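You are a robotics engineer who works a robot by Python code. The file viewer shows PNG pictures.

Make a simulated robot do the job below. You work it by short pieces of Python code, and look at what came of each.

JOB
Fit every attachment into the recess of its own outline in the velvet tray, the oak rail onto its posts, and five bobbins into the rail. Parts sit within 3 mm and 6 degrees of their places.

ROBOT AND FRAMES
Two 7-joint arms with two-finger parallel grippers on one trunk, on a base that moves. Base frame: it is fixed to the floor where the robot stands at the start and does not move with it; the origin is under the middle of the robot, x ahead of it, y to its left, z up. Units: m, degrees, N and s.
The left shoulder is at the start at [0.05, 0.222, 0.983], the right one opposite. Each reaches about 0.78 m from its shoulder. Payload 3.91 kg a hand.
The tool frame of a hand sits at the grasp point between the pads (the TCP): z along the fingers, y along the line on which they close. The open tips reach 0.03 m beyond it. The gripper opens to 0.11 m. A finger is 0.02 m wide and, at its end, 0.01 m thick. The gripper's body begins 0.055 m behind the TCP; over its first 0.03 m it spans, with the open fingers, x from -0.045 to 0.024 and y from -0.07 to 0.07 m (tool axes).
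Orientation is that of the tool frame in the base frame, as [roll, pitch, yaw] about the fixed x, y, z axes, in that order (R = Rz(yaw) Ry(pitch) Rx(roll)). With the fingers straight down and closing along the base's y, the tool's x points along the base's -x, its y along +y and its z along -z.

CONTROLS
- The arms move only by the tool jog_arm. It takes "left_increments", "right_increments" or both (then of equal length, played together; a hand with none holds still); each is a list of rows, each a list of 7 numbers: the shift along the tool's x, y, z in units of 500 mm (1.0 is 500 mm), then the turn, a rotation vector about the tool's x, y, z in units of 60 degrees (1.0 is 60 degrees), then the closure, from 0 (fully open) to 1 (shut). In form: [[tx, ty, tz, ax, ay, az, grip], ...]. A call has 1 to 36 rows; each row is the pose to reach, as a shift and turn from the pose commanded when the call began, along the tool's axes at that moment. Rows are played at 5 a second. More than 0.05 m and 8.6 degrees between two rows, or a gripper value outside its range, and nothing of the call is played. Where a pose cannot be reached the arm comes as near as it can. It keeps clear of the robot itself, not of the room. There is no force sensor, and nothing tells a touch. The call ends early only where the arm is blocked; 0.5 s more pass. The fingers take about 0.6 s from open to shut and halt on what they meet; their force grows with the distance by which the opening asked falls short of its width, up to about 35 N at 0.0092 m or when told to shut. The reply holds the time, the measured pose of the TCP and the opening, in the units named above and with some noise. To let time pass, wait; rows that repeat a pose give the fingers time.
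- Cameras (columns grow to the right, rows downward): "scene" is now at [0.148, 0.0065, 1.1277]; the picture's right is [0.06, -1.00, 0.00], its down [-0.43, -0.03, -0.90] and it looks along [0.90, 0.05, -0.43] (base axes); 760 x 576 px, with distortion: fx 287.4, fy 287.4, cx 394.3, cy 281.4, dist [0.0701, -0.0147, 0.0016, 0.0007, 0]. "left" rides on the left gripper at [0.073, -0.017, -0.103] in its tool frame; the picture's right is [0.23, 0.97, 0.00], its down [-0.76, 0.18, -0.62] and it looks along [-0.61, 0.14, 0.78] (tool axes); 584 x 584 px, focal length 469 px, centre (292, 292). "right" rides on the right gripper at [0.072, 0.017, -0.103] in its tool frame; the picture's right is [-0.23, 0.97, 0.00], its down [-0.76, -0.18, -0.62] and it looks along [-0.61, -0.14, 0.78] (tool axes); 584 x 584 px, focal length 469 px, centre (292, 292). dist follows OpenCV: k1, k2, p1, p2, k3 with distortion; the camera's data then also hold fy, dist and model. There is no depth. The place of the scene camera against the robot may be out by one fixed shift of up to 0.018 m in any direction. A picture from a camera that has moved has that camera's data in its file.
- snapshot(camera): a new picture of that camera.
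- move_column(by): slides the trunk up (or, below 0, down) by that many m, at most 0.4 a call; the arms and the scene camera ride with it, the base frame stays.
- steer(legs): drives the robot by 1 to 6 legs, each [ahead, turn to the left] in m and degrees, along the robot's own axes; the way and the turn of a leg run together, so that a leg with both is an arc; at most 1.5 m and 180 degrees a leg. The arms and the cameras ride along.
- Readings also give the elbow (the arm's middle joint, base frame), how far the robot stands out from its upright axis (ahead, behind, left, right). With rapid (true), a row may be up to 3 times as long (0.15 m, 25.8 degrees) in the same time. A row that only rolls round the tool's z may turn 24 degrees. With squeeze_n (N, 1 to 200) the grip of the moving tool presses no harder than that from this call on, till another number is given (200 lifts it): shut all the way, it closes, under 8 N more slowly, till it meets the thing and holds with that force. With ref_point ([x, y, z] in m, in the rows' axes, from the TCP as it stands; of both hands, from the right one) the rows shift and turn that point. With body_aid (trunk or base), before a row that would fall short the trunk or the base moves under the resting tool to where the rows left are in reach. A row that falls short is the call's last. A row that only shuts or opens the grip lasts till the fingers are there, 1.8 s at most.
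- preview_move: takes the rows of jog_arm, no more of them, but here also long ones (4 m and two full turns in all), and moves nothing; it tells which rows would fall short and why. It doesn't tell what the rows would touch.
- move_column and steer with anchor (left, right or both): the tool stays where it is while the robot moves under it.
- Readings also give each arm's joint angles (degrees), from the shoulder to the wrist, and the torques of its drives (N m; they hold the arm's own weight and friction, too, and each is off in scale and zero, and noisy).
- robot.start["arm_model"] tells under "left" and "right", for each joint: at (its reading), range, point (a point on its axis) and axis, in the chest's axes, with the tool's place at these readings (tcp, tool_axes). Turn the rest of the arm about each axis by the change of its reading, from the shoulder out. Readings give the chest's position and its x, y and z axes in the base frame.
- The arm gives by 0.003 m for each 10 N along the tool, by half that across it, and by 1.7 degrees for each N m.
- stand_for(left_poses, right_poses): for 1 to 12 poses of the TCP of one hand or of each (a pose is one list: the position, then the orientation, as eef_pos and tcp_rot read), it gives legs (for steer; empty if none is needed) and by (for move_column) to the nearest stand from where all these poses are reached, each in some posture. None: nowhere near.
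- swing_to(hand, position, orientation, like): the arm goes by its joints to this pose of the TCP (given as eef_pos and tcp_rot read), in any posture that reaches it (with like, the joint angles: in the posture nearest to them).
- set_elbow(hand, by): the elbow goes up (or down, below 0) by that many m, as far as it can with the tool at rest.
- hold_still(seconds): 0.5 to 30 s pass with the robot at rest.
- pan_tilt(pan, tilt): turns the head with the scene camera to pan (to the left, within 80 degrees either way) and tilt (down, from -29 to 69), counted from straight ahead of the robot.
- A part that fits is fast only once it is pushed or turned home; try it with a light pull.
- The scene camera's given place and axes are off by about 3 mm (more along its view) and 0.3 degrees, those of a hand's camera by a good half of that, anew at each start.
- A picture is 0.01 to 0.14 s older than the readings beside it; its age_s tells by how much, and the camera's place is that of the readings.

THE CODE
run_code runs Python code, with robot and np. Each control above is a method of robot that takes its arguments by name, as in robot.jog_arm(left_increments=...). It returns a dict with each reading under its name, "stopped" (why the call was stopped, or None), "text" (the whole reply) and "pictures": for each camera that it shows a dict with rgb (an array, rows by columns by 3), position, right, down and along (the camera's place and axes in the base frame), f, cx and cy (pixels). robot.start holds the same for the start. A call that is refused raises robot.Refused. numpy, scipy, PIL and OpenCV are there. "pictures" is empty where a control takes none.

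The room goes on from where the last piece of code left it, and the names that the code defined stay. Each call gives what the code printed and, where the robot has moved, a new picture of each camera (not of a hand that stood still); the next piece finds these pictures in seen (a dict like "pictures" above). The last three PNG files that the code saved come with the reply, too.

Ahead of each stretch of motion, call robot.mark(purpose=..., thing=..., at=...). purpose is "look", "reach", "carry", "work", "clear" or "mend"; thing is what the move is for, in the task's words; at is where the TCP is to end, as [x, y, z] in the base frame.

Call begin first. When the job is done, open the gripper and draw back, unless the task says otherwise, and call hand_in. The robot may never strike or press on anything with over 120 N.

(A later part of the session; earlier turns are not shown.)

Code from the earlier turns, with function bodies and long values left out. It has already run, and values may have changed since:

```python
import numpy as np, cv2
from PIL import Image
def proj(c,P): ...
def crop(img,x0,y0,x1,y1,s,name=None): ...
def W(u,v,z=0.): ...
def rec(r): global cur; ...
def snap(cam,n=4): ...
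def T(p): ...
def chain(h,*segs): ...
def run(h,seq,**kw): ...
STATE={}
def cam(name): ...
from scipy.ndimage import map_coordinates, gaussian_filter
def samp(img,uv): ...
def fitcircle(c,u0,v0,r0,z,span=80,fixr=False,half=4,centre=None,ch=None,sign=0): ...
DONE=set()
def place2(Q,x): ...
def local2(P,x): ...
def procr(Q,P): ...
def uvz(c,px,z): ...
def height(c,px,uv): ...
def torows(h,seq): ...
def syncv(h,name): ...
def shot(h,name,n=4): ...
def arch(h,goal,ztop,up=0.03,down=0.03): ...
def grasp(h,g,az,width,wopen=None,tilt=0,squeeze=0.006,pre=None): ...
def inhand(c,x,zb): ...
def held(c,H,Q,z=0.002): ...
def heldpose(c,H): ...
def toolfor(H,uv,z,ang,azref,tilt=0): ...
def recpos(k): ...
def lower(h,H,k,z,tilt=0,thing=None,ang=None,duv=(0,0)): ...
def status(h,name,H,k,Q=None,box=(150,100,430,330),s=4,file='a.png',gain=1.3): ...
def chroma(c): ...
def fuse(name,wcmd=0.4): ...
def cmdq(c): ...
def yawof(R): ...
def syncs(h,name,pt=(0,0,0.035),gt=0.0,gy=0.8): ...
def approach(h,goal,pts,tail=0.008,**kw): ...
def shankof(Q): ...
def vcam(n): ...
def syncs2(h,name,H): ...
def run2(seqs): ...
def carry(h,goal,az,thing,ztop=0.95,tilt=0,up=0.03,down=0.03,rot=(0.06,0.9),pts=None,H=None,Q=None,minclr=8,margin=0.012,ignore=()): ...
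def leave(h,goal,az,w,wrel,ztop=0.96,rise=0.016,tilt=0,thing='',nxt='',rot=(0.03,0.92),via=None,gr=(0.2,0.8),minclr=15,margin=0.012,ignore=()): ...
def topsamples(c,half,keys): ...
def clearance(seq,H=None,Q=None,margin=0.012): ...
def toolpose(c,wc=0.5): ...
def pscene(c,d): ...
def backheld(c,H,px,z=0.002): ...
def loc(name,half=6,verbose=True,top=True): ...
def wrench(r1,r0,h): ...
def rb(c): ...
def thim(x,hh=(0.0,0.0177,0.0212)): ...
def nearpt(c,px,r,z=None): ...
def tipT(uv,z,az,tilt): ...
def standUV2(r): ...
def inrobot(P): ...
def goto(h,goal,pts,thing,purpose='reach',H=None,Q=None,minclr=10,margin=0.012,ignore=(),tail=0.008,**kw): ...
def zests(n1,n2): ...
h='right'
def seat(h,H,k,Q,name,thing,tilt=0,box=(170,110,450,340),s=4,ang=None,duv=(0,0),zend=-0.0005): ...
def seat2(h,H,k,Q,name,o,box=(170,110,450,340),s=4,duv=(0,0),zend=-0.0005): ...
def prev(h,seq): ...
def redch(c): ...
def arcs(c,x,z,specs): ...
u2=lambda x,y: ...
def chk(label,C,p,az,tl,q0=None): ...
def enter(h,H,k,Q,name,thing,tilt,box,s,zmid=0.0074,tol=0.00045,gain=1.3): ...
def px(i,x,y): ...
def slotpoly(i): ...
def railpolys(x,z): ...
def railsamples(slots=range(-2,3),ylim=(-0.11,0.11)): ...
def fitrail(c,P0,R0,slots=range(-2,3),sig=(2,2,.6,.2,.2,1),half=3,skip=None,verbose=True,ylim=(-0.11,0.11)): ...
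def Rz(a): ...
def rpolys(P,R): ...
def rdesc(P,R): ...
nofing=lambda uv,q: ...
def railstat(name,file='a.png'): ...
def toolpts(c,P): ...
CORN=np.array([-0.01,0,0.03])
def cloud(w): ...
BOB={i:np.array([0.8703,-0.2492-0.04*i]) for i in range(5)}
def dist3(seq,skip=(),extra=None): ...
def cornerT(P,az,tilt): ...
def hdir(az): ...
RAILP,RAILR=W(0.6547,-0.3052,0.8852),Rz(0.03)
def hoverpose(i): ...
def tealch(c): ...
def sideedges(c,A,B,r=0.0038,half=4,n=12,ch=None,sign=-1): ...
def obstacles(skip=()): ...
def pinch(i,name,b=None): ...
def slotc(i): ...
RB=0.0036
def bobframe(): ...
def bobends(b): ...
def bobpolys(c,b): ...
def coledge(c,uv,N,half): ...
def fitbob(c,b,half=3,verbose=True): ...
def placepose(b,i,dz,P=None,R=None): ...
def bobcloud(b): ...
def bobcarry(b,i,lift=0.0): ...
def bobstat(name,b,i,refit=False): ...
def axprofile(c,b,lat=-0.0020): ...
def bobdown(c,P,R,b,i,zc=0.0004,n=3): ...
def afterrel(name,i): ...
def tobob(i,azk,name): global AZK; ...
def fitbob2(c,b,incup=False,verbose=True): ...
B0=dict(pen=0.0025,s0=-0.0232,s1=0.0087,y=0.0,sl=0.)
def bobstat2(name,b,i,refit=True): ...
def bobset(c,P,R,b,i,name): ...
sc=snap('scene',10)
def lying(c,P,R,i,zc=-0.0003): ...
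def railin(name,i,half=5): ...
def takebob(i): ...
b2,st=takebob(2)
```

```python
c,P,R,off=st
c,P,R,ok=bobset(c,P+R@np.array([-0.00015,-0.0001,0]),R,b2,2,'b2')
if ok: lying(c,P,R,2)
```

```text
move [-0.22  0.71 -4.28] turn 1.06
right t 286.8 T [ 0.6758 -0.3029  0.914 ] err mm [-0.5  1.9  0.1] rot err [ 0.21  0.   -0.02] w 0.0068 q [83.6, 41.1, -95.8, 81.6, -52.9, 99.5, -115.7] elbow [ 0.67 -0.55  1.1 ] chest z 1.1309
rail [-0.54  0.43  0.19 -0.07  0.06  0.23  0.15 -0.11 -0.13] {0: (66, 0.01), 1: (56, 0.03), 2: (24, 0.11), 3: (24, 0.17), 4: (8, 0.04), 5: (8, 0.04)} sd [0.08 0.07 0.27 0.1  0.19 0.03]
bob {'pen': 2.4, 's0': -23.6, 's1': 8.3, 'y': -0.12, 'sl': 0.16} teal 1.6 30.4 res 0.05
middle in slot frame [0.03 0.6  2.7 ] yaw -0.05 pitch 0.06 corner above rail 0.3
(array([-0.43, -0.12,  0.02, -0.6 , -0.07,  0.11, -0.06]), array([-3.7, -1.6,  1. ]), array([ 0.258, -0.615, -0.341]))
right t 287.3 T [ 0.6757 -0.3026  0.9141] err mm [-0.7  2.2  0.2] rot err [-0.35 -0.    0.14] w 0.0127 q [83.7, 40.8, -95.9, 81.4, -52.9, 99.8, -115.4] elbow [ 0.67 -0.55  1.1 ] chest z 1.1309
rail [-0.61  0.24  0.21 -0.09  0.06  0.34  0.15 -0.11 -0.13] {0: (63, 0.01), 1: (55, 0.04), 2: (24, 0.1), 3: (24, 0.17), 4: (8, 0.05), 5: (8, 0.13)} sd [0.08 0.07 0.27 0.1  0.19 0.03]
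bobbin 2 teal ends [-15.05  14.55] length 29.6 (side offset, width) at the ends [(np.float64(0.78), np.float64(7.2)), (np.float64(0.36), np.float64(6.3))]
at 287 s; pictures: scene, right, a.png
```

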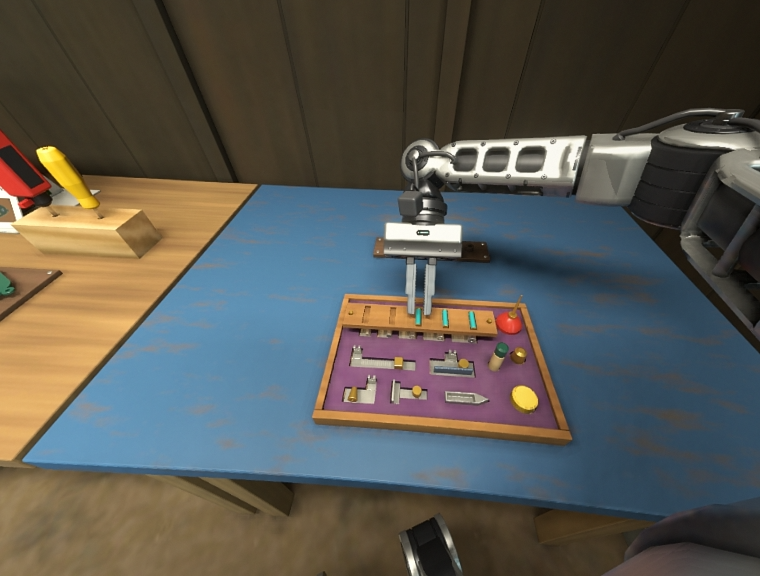

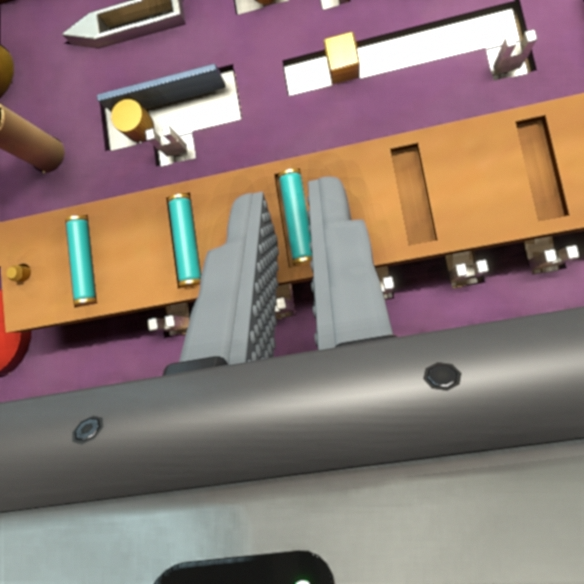

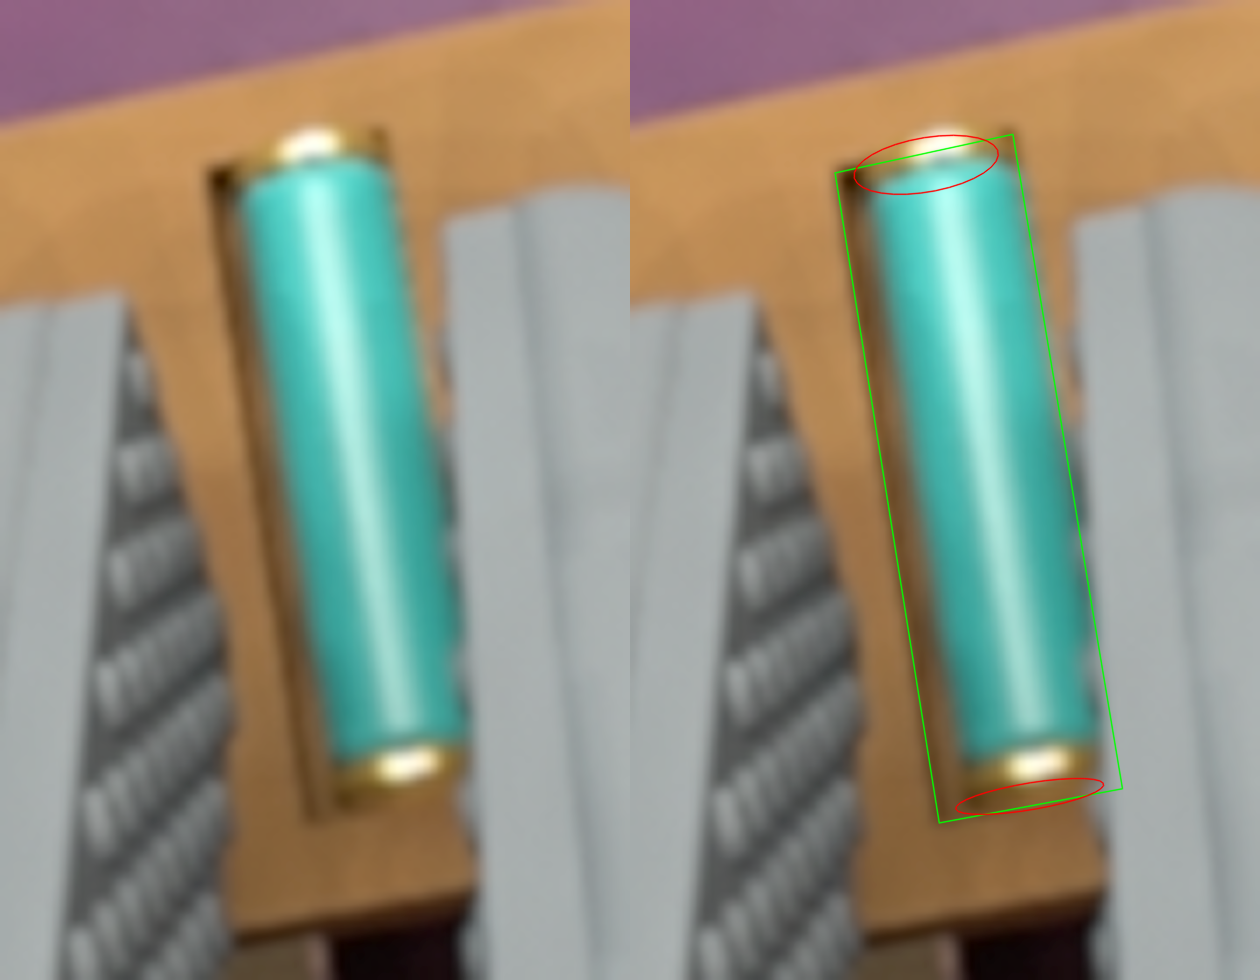

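```python
DONE.add('bob2')
def standsok(c,i):
    lat,e0,e1,g0,g1=sideedges(c,W(*BOB[i],0.866),W(*BOB[i],0.8785)); return abs(np.median(e0+e1)/2-0.2)<0.7 and abs(np.median(e1-e0)+0.9)<0.5
c=tobob(1,34,'b1h')
if c is not None and standsok(c,1):
    b1,st=takebob(1)
```

```text
20 {'bob0': (26.4, 19.0), 'cup1': (23.2, 19.0), 'bob1': (12.0, 19.0), 'cup2': (21.1, 19.0), 'rail': (5.4, 0.0), 'tray': (17.6, 0.0), 'board': (28.4, 19.0)} every row is in reach
right t 291.6 T [ 0.8456 -0.3047  0.9077] err mm [ 0.6  1.5 -0.1] rot err [-0.18 -0.12 -0.31] w 0.025 q [85.0, 60.0, -100.6, 108.7, -136.5, 46.7, -120.0] elbow [ 0.64 -0.64  1.11] chest z 1.1283
1 lat dir [-0.46  0.89  0.  ] centre off 0.14 slope deg 0.33 dia 6.61
0 lat dir [-0.63  0.78  0.  ] centre off 0.18 slope deg -0.09 dia 6.75
sync [0.28 0.39 0.05] [-0.23 -0.13 -0.32]
{'cup0': (22.7, 2.0), 'bob0': (22.1, 0.2), 'cup1': (2.7, 4.0), 'cup2': (9.6, 2.0), 'rail': (29.3, 4.0), 'tray': (19.8, 4.0), 'board': (8.4, 4.0), 'table': (20.4, 4.0)}
right t 293.4 T [ 0.8479 -0.304   0.8863] err mm [-0.9 -0.4 -1.5] rot err [ 0.34 -0.13  0.21] w 0.0065 q [82.3, 58.9, -101.8, 106.3, -140.0, 43.1, -118.1] elbow [ 0.64 -0.64  1.11] chest z 1.1325
corner [ 0.8717 -0.2876  0.8733] pen 2.17
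bob {'pen': 2.5, 's0': -21.35, 's1': 10.55, 'y': 0.78, 'sl': 2.76} teal 9.3 32.1 res 0.1
CHECK
at 293 s; pictures: scene, right, a.png, b.png
```

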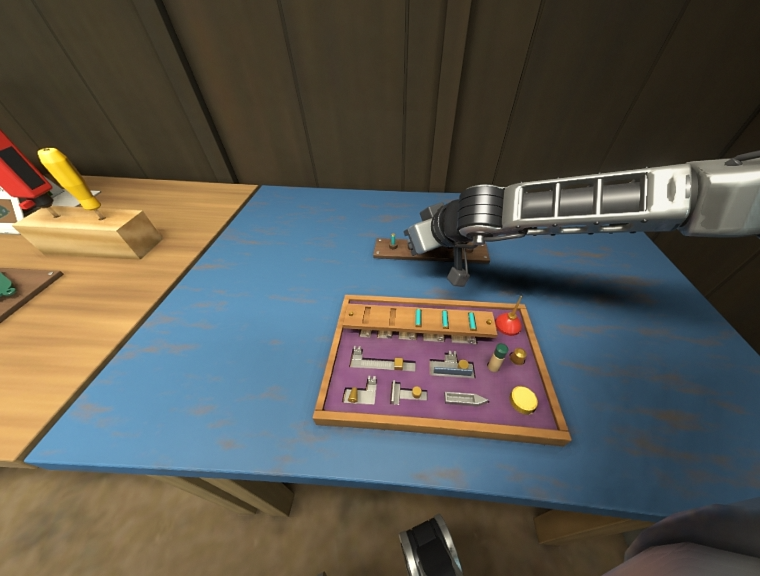

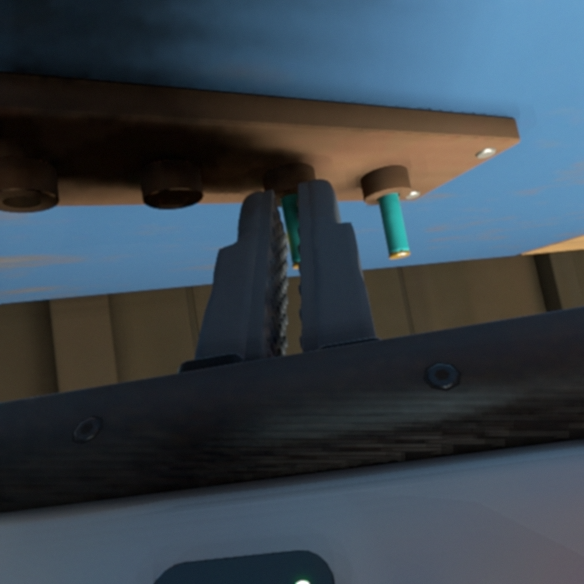

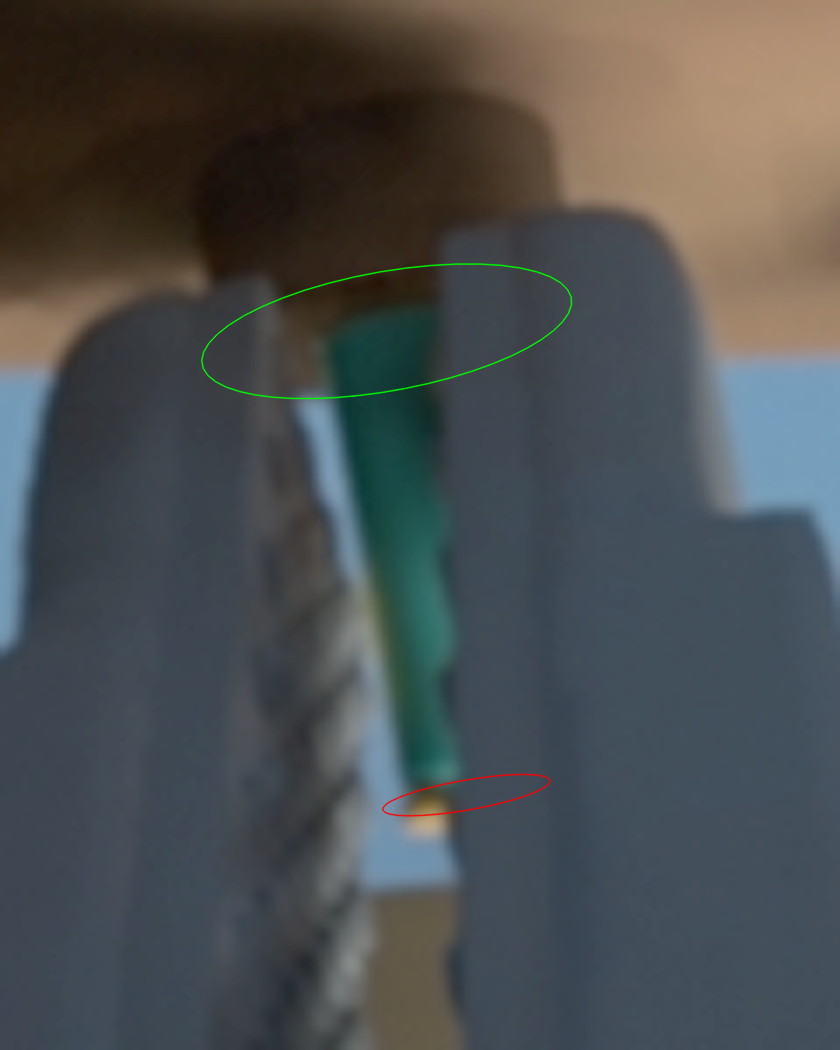

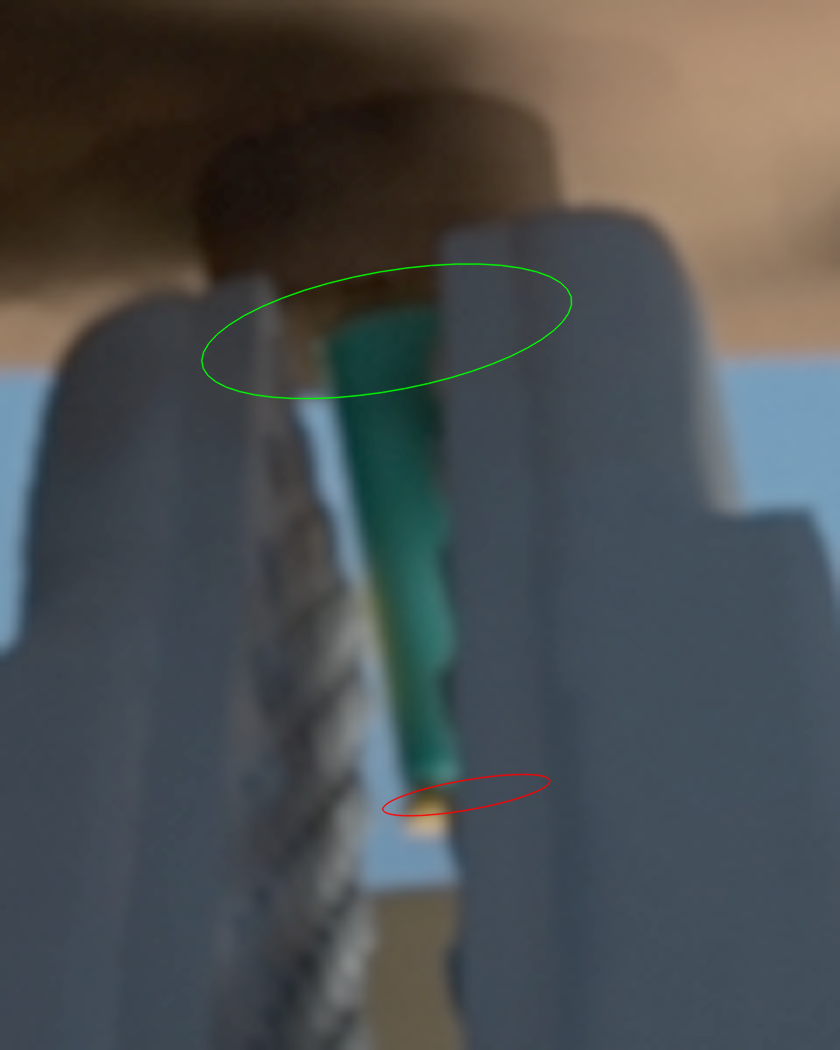

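```python
b1['y']=0.0001; b1['sl']-=np.radians(1.2); b1['pen']=0.0022; b1['s0']-=0.0004; b1['s1']-=0.0004
if bobcarry(b1,1,lift=1):
    st=bobstat2('b1p',b1,1)
```

```text
21 {'bob0': (33.7, 0.0), 'cup1': (23.6, 0.0), 'rail': (3.5, 17.0), 'tray': (15.7, 17.0), 'board': (31.6, 0.0)} every row is in reach
right t 297.6 T [ 0.6739 -0.2662  0.9166] err mm [-0.7 -0.5 -1.8] rot err [ 0.07  0.1  -0.04] w 0.0065 q [83.9, 35.4, -95.4, 77.8, -51.4, 97.8, -112.2] elbow [ 0.68 -0.52  1.1 ] chest z 1.1298
rail [ 0.14  0.14  0.56 -0.04  0.02  0.19  0.09 -0.13 -0.04] {0: (46, 0.02), 1: (49, 0.02), 2: (12, 0.08), 3: (12, 0.06), 4: (4, 0.06), 5: (4, 0.11)} sd [0.16 0.11 0.6  0.12 0.2  0.04]
bob {'pen': 2.2, 's0': -22.2, 's1': 9.7, 'y': 0.02, 'sl': 0.52} teal 1.2 29.8 res 0.05
middle in slot frame [-0.94 -0.21  5.89] yaw -1.24 pitch -0.02 corner above rail 3.69
at 298 s; pictures: scene, right, a.png
```

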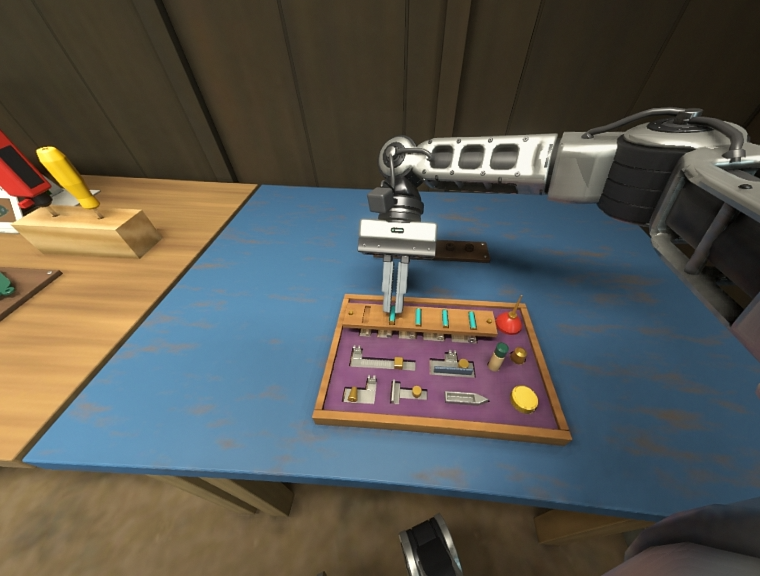

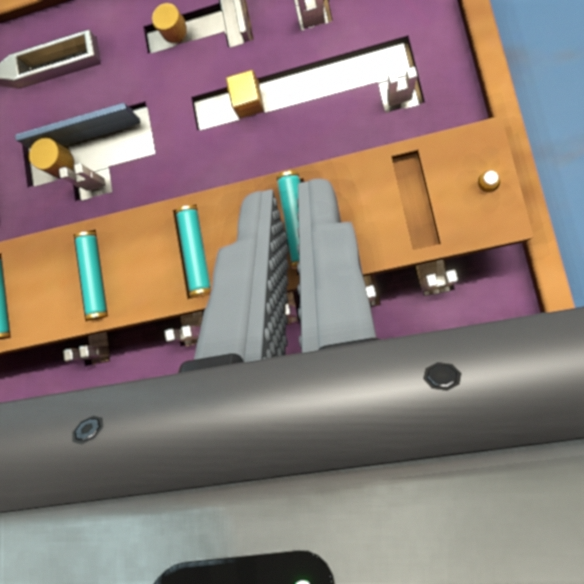

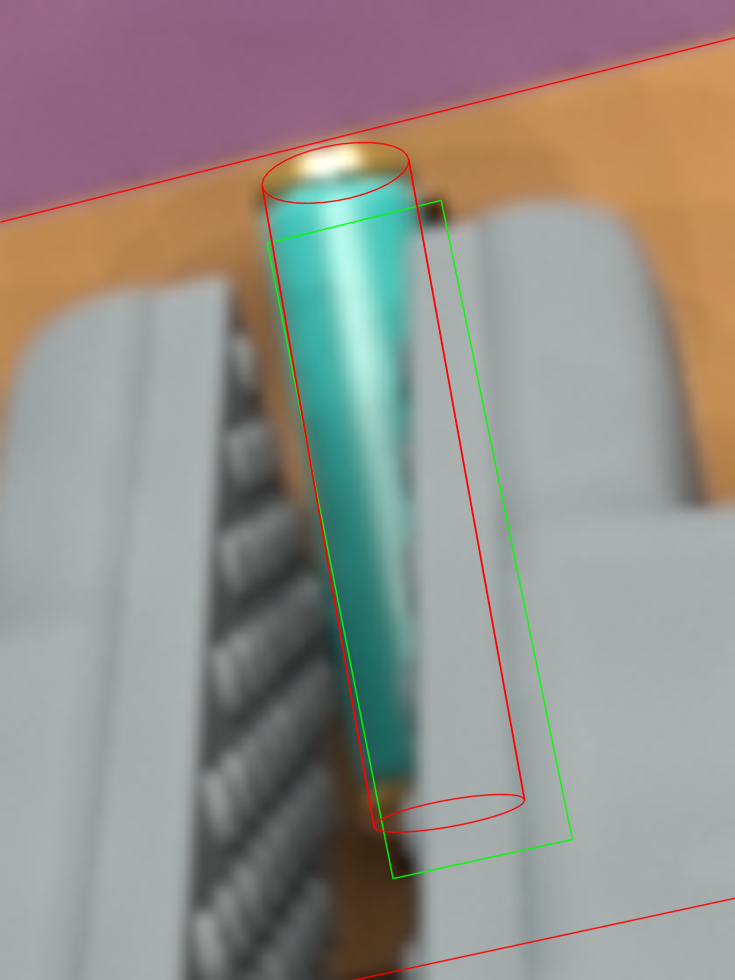

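```python
src=open('lib14.py').read().replace("d[6:]/0.15]","(d[6:]-[0.15,-0.11,-0.125,0])/0.04]")
exec(src[src.index('def fitrail'):src.index('def Rz')])
c=cam('b1p'); i=1
skip=lambda uv,q:((uv[:,0]>205)&(uv[:,0]<365)&(uv[:,1]>150))|np.array([any(abs(y-(0.08-0.04*j))<0.008 for j in range(i,5)) for y in q[:,1]])
P,R=fitrail(c,RAILP,RAILR,sig=(1.2,1.2,.8,.2,.2,.3),half=5,skip=skip)
c,P,R,ok=bobset(c,P+R@np.array([-0.0001,-0.0003,0]),R,b1,1,'b1')
if ok: lying(c,P,R,1)
```

```text
rail [ 0.01  0.21  0.12 -0.04 -0.01  0.19  0.15 -0.13 -0.12] {0: (46, 0.03), 1: (49, 0.04), 2: (12, 0.1), 3: (12, 0.1), 4: (4, 0.01), 5: (4, 0.15)} sd [0.09 0.07 0.32 0.12 0.2  0.04]
move [ 0.72  0.42 -4.13] turn 1.24
right t 298.5 T [ 0.6756 -0.2656  0.913 ] err mm [ 0.3 -0.4 -1.3] rot err [-0.    0.   -0.01] w 0.0065 q [83.5, 34.6, -95.5, 76.8, -51.9, 98.3, -113.4] elbow [ 0.68 -0.52  1.1 ] chest z 1.1298
rail [-0.07  0.29  0.09 -0.05 -0.01  0.31  0.15 -0.13 -0.12] {0: (50, 0.02), 1: (49, 0.03), 2: (12, 0.05), 3: (12, 0.09), 4: (4, 0.01), 5: (4, 0.08)} sd [0.09 0.07 0.32 0.12 0.19 0.04]
bob {'pen': 2.2, 's0': -22.1, 's1': 9.8, 'y': 0.05, 'sl': 0.87} teal 1.7 30.4 res 0.03
middle in slot frame [ 0.55 -0.23  2.51] yaw -0.2 pitch 0.02 corner above rail 0.31
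(array([-0.24, -0.14, -0.07,  0.21,  0.07, -0.05,  0.03]), array([1.1, 0.1, 0.2]), array([-0.045,  0.071,  0.088]))
HOLD
at 299 s; pictures: scene, right, a.png
```

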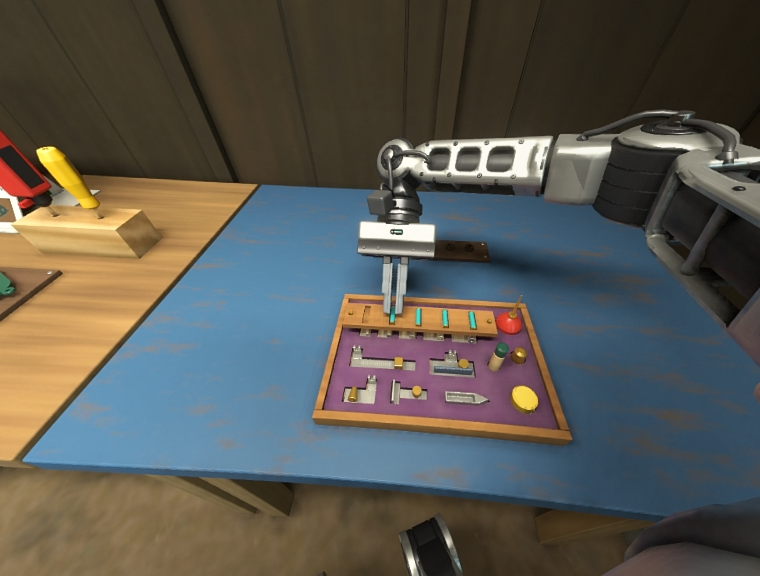

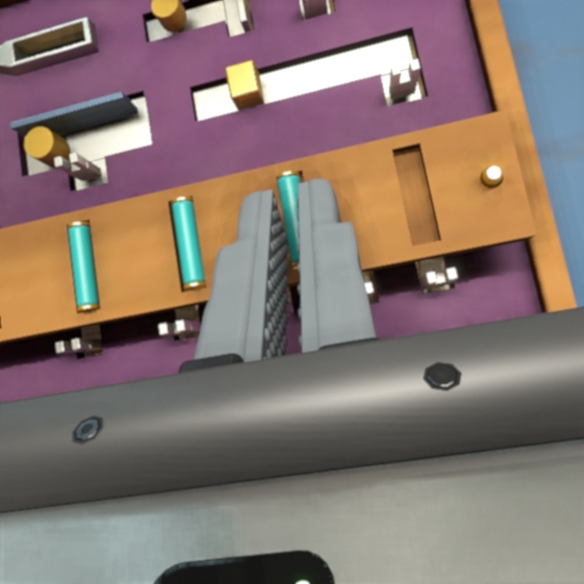

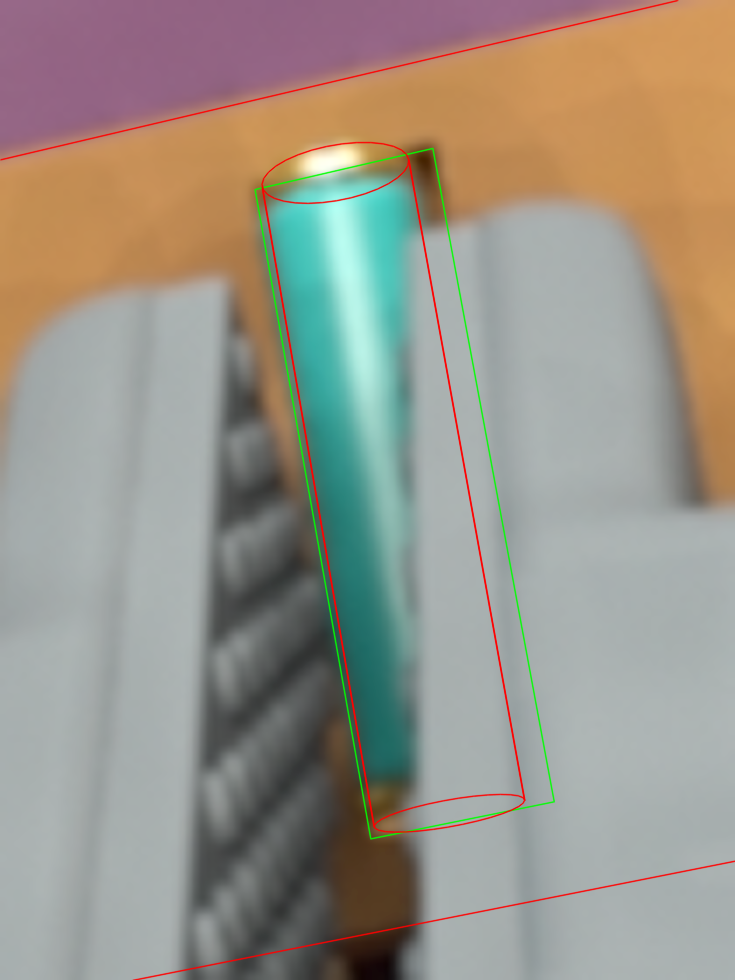

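```python
p0=STATE[h]['p'].copy(); d=W(-0.0004,0.0001,-0.0002)
robot.mark(purpose="clear",thing="bobbin",at=(p0+d).tolist())
run(h,chain(h,[dict(p=p0+d),dict(p=p0+d,w=0.013)]))
c,P,R=afterrel('b1r',1); lying(c,P,R,1)
sc=snap('scene',8); Image.fromarray(crop(sc['rgb'],370,295,495,340,11)).save('b.png')
```

```text
right t 299.0 T [ 0.6755 -0.2656  0.9129] err mm [ 0.6 -0.4 -1.2] rot err [-0.    0.   -0.01] w 0.0124 q [83.5, 34.6, -95.5, 76.8, -51.9, 98.3, -113.4] elbow [ 0.68 -0.52  1.1 ] chest z 1.1298
rail [-0.27  0.32  0.1  -0.05 -0.01  0.31  0.15 -0.13 -0.12] {0: (48, 0.02), 1: (47, 0.02), 2: (12, 0.08), 3: (12, 0.08), 4: (4, 0.01), 5: (4, 0.07)} sd [0.09 0.07 0.32 0.12 0.19 0.04]
bobbin 1 teal ends [-14.75  14.65] length 29.4 (side offset, width) at the ends [(np.float64(-0.6), np.float64(7.37)), (np.float64(-1.03), np.float64(6.63))]
at 299 s; pictures: scene, right, a.png, b.png
```

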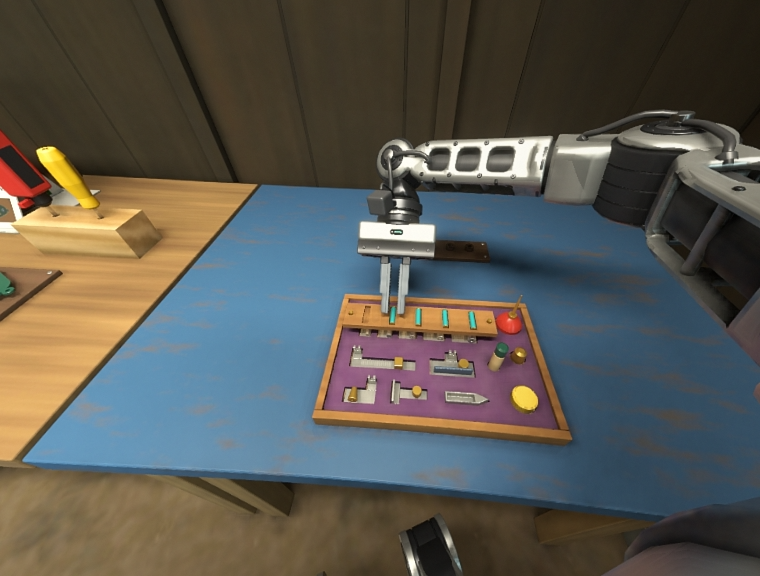

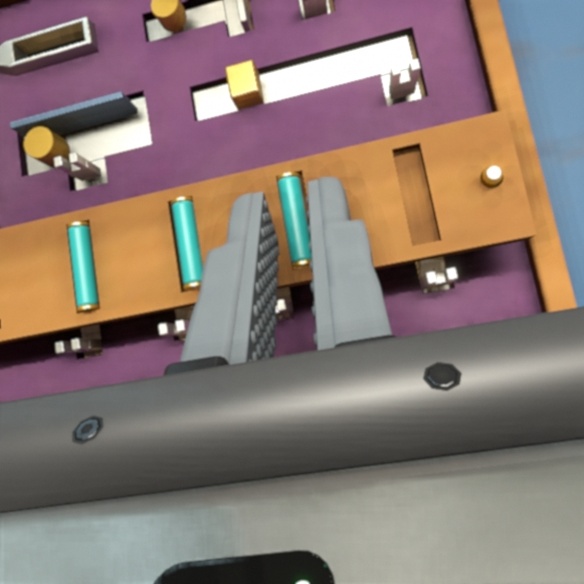

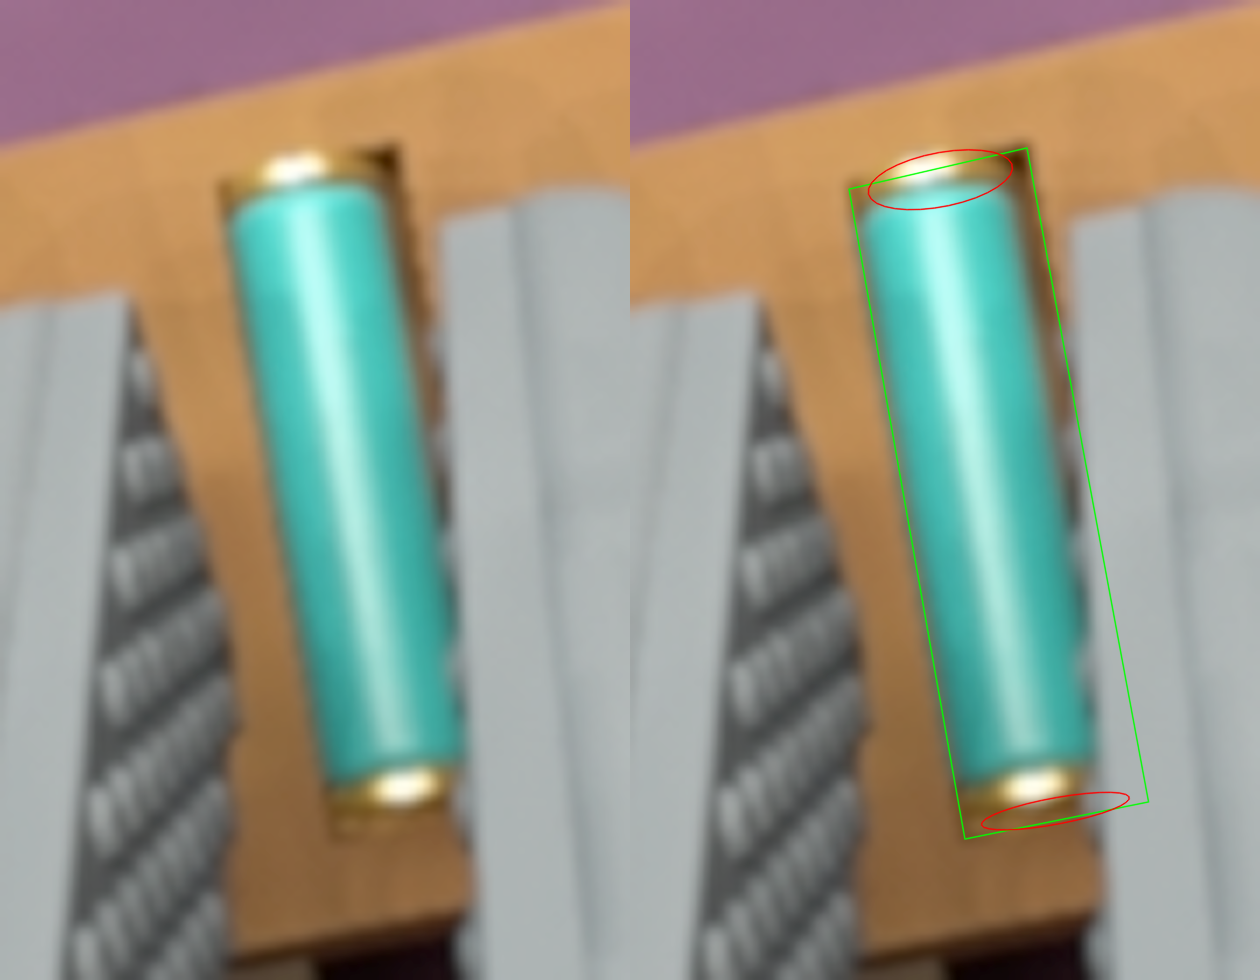

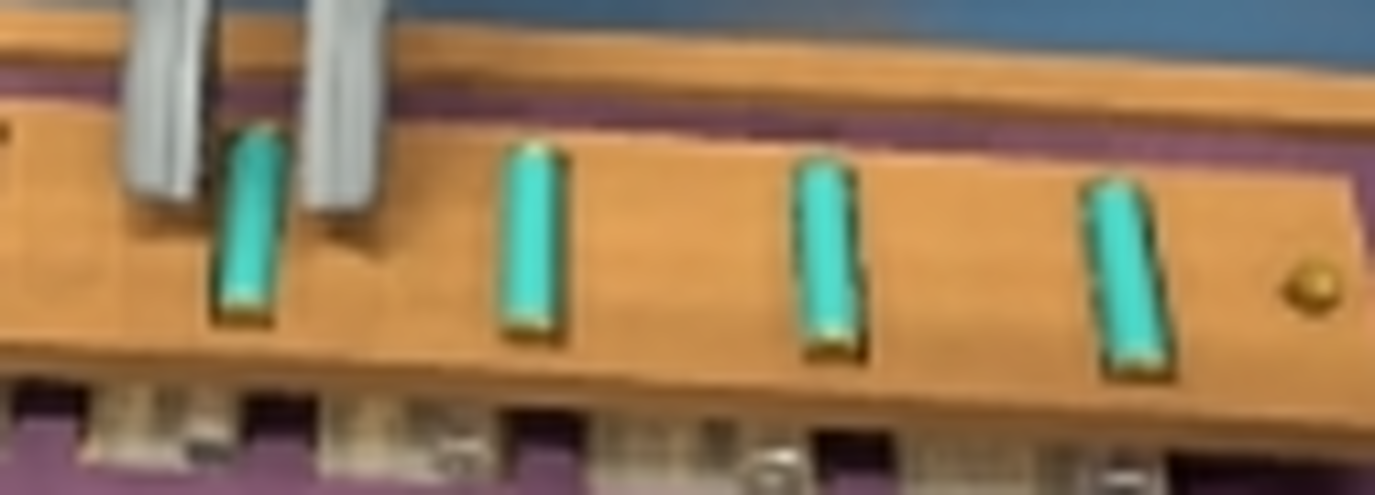

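```python
DONE.add('bob1')
def pinin(c,P,R):
    q=T(P+R@np.array([0,0.104,0.0041])); x,e=fitcircle(c,q[0],q[1],0.0021,q[2],span=179,half=4,ch=c['rgb'][...,2].astype(np.float32),sign=-1)
    return (R.T@(W(x[0],x[1],q[2])-P))[:2],x[2],e
pin0=pinin(c,P,R); print(pin0)
c=tobob(0,32,'b0h')
if c is not None and standsok(c,0):
    syncs(h,'b0h',pt=CORN,gt=0.6)
    c=pinch(0,'b0g'); b0=fitbob2(c,B0,True); Image.open('a.png').save('b.png'); w=cur['right_width']
    if 0.0060<w<0.0078 and abs(b0['s1']-0.009)<0.002 and abs(b0['sl'])<0.07:
        b0['y']=0.0001; b0['sl']-=np.radians(1.5); b0['pen']=0.0024
        if bobcarry(b0,0,lift=1):
            c,P,R,off=bobstat2('b0p',b0,0); print(pinin(c,P,R))
```

```text
(array([-0.00031075,  0.10371619]), np.float64(0.0022118122144873147), 0.060706301293172116)
20 {'cup0': (23.2, 19.0), 'bob0': (12.0, 19.0), 'cup1': (21.2, 19.0), 'rail': (5.6, 0.0), 'tray': (17.8, 0.0), 'board': (28.4, 19.0)} every row is in reach
right t 303.2 T [ 0.8443 -0.2645  0.9086] err mm [-0.1  0.8  0.8] rot err [ 0.05 -0.08  0.  ] w 0.0237 q [88.0, 51.8, -104.0, 105.8, -138.3, 49.9, -112.0] elbow [ 0.66 -0.61  1.12] chest z 1.1286
0 lat dir [-0.43  0.9   0.  ] centre off 0.48 slope deg 0.22 dia 6.63
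sync [-0.28  0.25  0.34] [ 0.04 -0.06 -0.06]
{'cup0': (2.7, 4.0), 'cup1': (9.9, 2.0), 'rail': (27.3, 4.0), 'tray': (19.3, 4.0), 'board': (8.4, 4.0), 'table': (20.4, 4.0)}
right t 305.3 T [ 0.8472 -0.2639  0.886 ] err mm [-1.1 -1.1 -1.8] rot err [-0.01 -0.12  0.23] w 0.007 q [85.3, 50.7, -104.4, 103.3, -140.9, 47.5, -111.2] elbow [ 0.66 -0.6   1.11] chest z 1.1286
corner [ 0.8714 -0.2487  0.8729] pen 1.37
bob {'pen': 2.5, 's0': -22.05, 's1': 9.85, 'y': 0.54, 'sl': -1.65} teal 9.4 31.4 res 0.02
21 {'pinL': (12.4, 17.0), 'cup0': (23.0, 0.0), 'rail': (3.5, 17.0), 'tray': (15.7, 17.0), 'board': (31.0, 0.0)} every row is in reach
right t 310.0 T [ 0.674  -0.2259  0.9171] err mm [-0.9 -1.4 -1.1] rot err [ 0.01 -0.1  -0.08] w 0.0062 q [83.9, 25.6, -95.3, 68.5, -51.9, 100.8, -115.2] elbow [ 0.68 -0.47  1.1 ] chest z 1.1308
rail [-0.67 -0.    0.68 -0.01  0.03  0.22  0.16 -0.11 -0.12] {0: (26, 0.02), 1: (29, 0.03)} sd [0.1  1.2  0.36 0.17 0.2  0.06]
bob {'pen': 2.4, 's0': -22.25, 's1': 9.65, 'y': -0.01, 'sl': -2.39} teal 1.4 30.1 res 0.04
middle in slot frame [ 0.67 -0.51  5.98] yaw 0.51 pitch 0.13 corner above rail 3.6
(array([-0.00032308,  0.1039285 ]), np.float64(0.002238146947786366), 0.0638583754956458)
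at 310 s; pictures: scene, right, b.png, a.png
```

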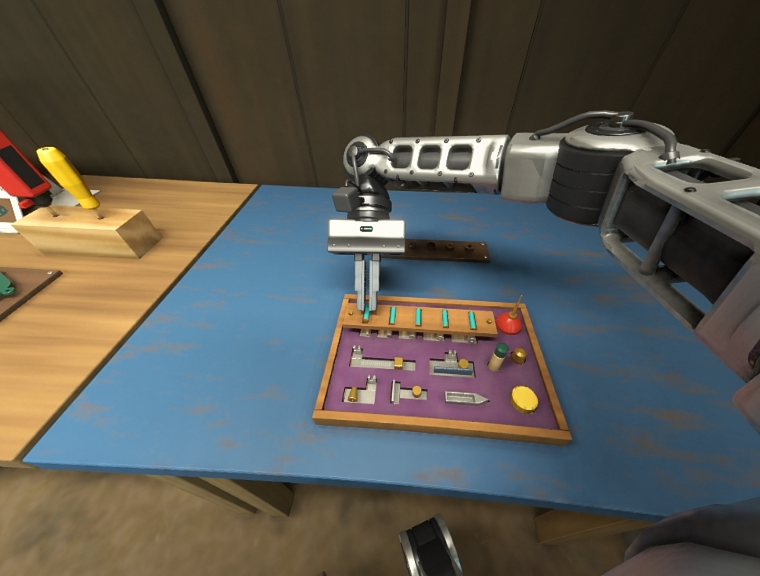

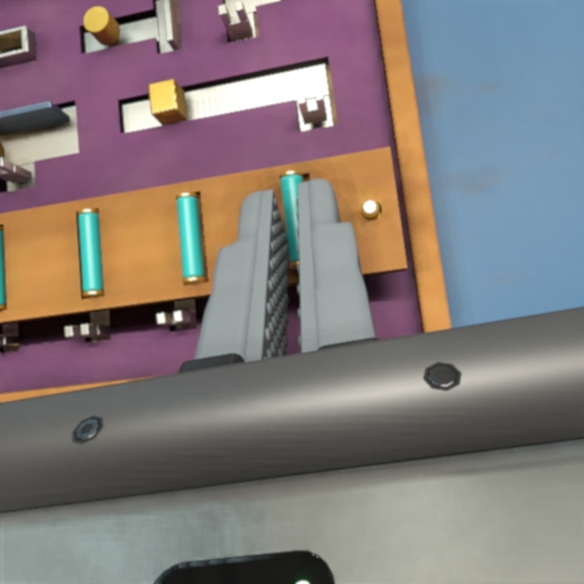

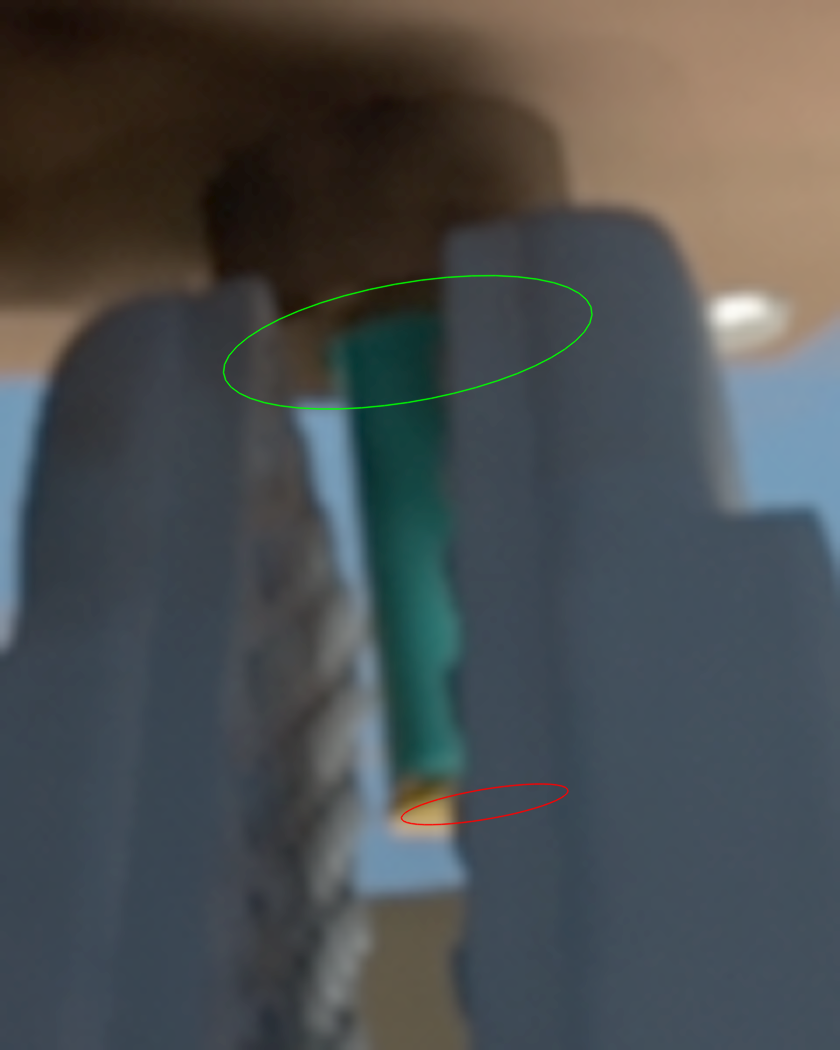

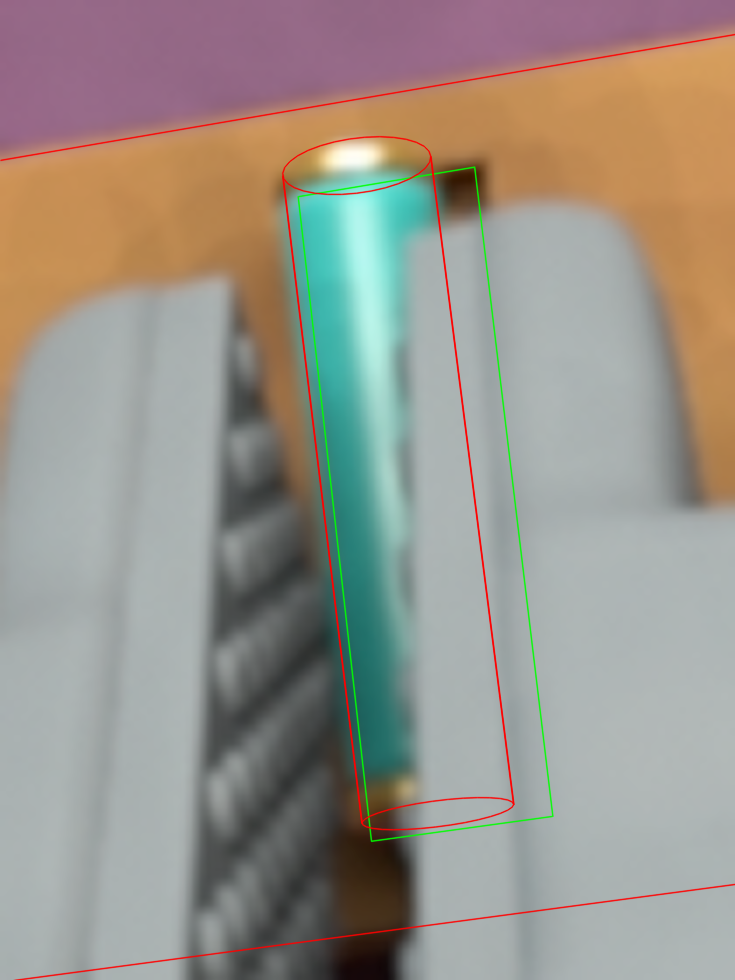

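```python
b0['pen']=0.0017; b0.update(fitbob2(c,b0)); b0['y']+=0.0002
pn=pinin(c,P,R); P=P+R@np.array([0,pn[0][1]-pin0[0][1]+0.0001,0])
r0=cur; bobdown(c,P+R@np.array([-0.0002,-0.0001,0]),R,b0,0,zc=0.0001)
c,P,R,off=bobstat2('b0q',b0,0,refit=False); pn=pinin(c,P,R); print('side offset with the pin',1000*(off[1]-(pn[0][1]-pin0[0][1])),pn,wrench(cur,r0,h))
```

```text
bob {'pen': 1.7, 's0': -22.45, 's1': 9.45, 'y': -0.11, 'sl': -2.38} teal 1.4 30.1 res 0.04
move [-0.67  0.63 -3.5 ] turn -0.53
right t 310.8 T [ 0.6749 -0.2252  0.9124] err mm [ 0.7 -1.3 -2.3] rot err [ 0.5  -0.08 -0.15] w 0.0062 q [83.4, 26.0, -95.2, 68.9, -52.0, 99.9, -115.2] elbow [ 0.68 -0.48  1.1 ] chest z 1.1308
rail [-0.21 -0.    0.29 -0.02  0.01  0.13  0.15 -0.11 -0.12] {0: (26, 0.03), 1: (27, 0.02)} sd [0.1  1.2  0.36 0.17 0.2  0.06]
bob {'pen': 1.7, 's0': -22.4, 's1': 9.5, 'y': -0.14, 'sl': -2.34} teal 1.6 30.4 res 0.03
middle in slot frame [-0.46  0.53  1.91] yaw 0.02 pitch 0.13 corner above rail 0.22
side offset with the pin -0.14480835451911866 (array([-0.00034329,  0.10439427]), np.float64(0.002234864452019997), 0.0623730902268337) (array([-0.21, -0.54, -0.08, -0.38, -0.05,  0.03, -0.09]), array([-3.4, -3.2,  1.2]), array([ 0.403, -0.575, -0.508]))
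at 311 s; pictures: scene, right, a.png
```

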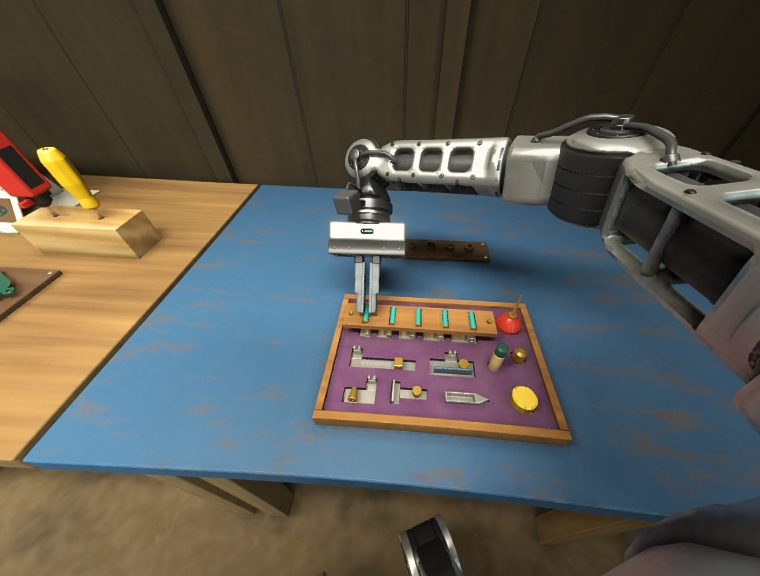

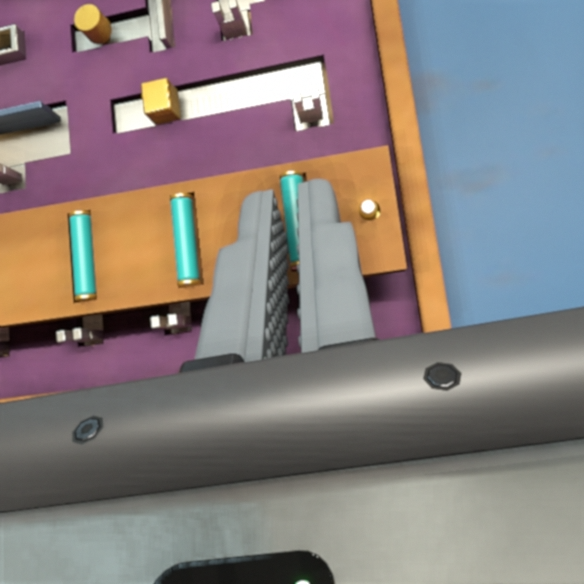

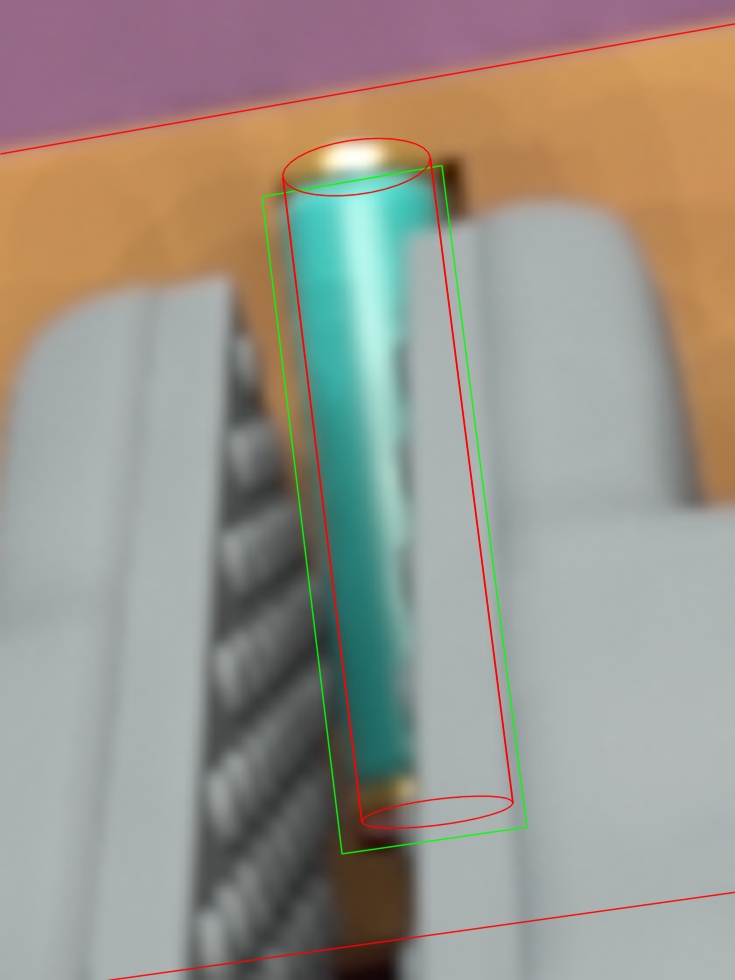

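```python
p0=STATE[h]['p'].copy(); d=W(0.0003,0,-0.0001)
robot.mark(purpose="clear",thing="bobbin",at=(p0+d).tolist())
run(h,chain(h,[dict(p=p0+d),dict(p=p0+d,w=0.013)]))
c,P,R=afterrel('b0r',0); P=P+R@np.array([0,0.0007,0]); lying(c,P,R,0)
sc=snap('scene',8); Image.fromarray(crop(sc['rgb'],340,292,500,342,9)).save('b.png')
```

```text
right t 311.5 T [ 0.6755 -0.225   0.9125] err mm [ 0.9 -1.1 -2.1] rot err [ 0.43 -0.08 -0.08] w 0.0133 q [83.4, 25.9, -95.2, 68.7, -52.1, 100.0, -115.3] elbow [ 0.68 -0.48  1.09] chest z 1.1308
rail [-0.3  -0.    0.25 -0.01  0.01  0.16  0.15 -0.11 -0.12] {0: (26, 0.03), 1: (25, 0.02)} sd [0.1  1.2  0.36 0.17 0.2  0.07]
bobbin 0 teal ends [-15.15  14.4 ] length 29.55 (side offset, width) at the ends [(np.float64(0.73), np.float64(7.19)), (np.float64(0.3), np.float64(6.19))]
at 312 s; pictures: scene, right, a.png, b.png
```

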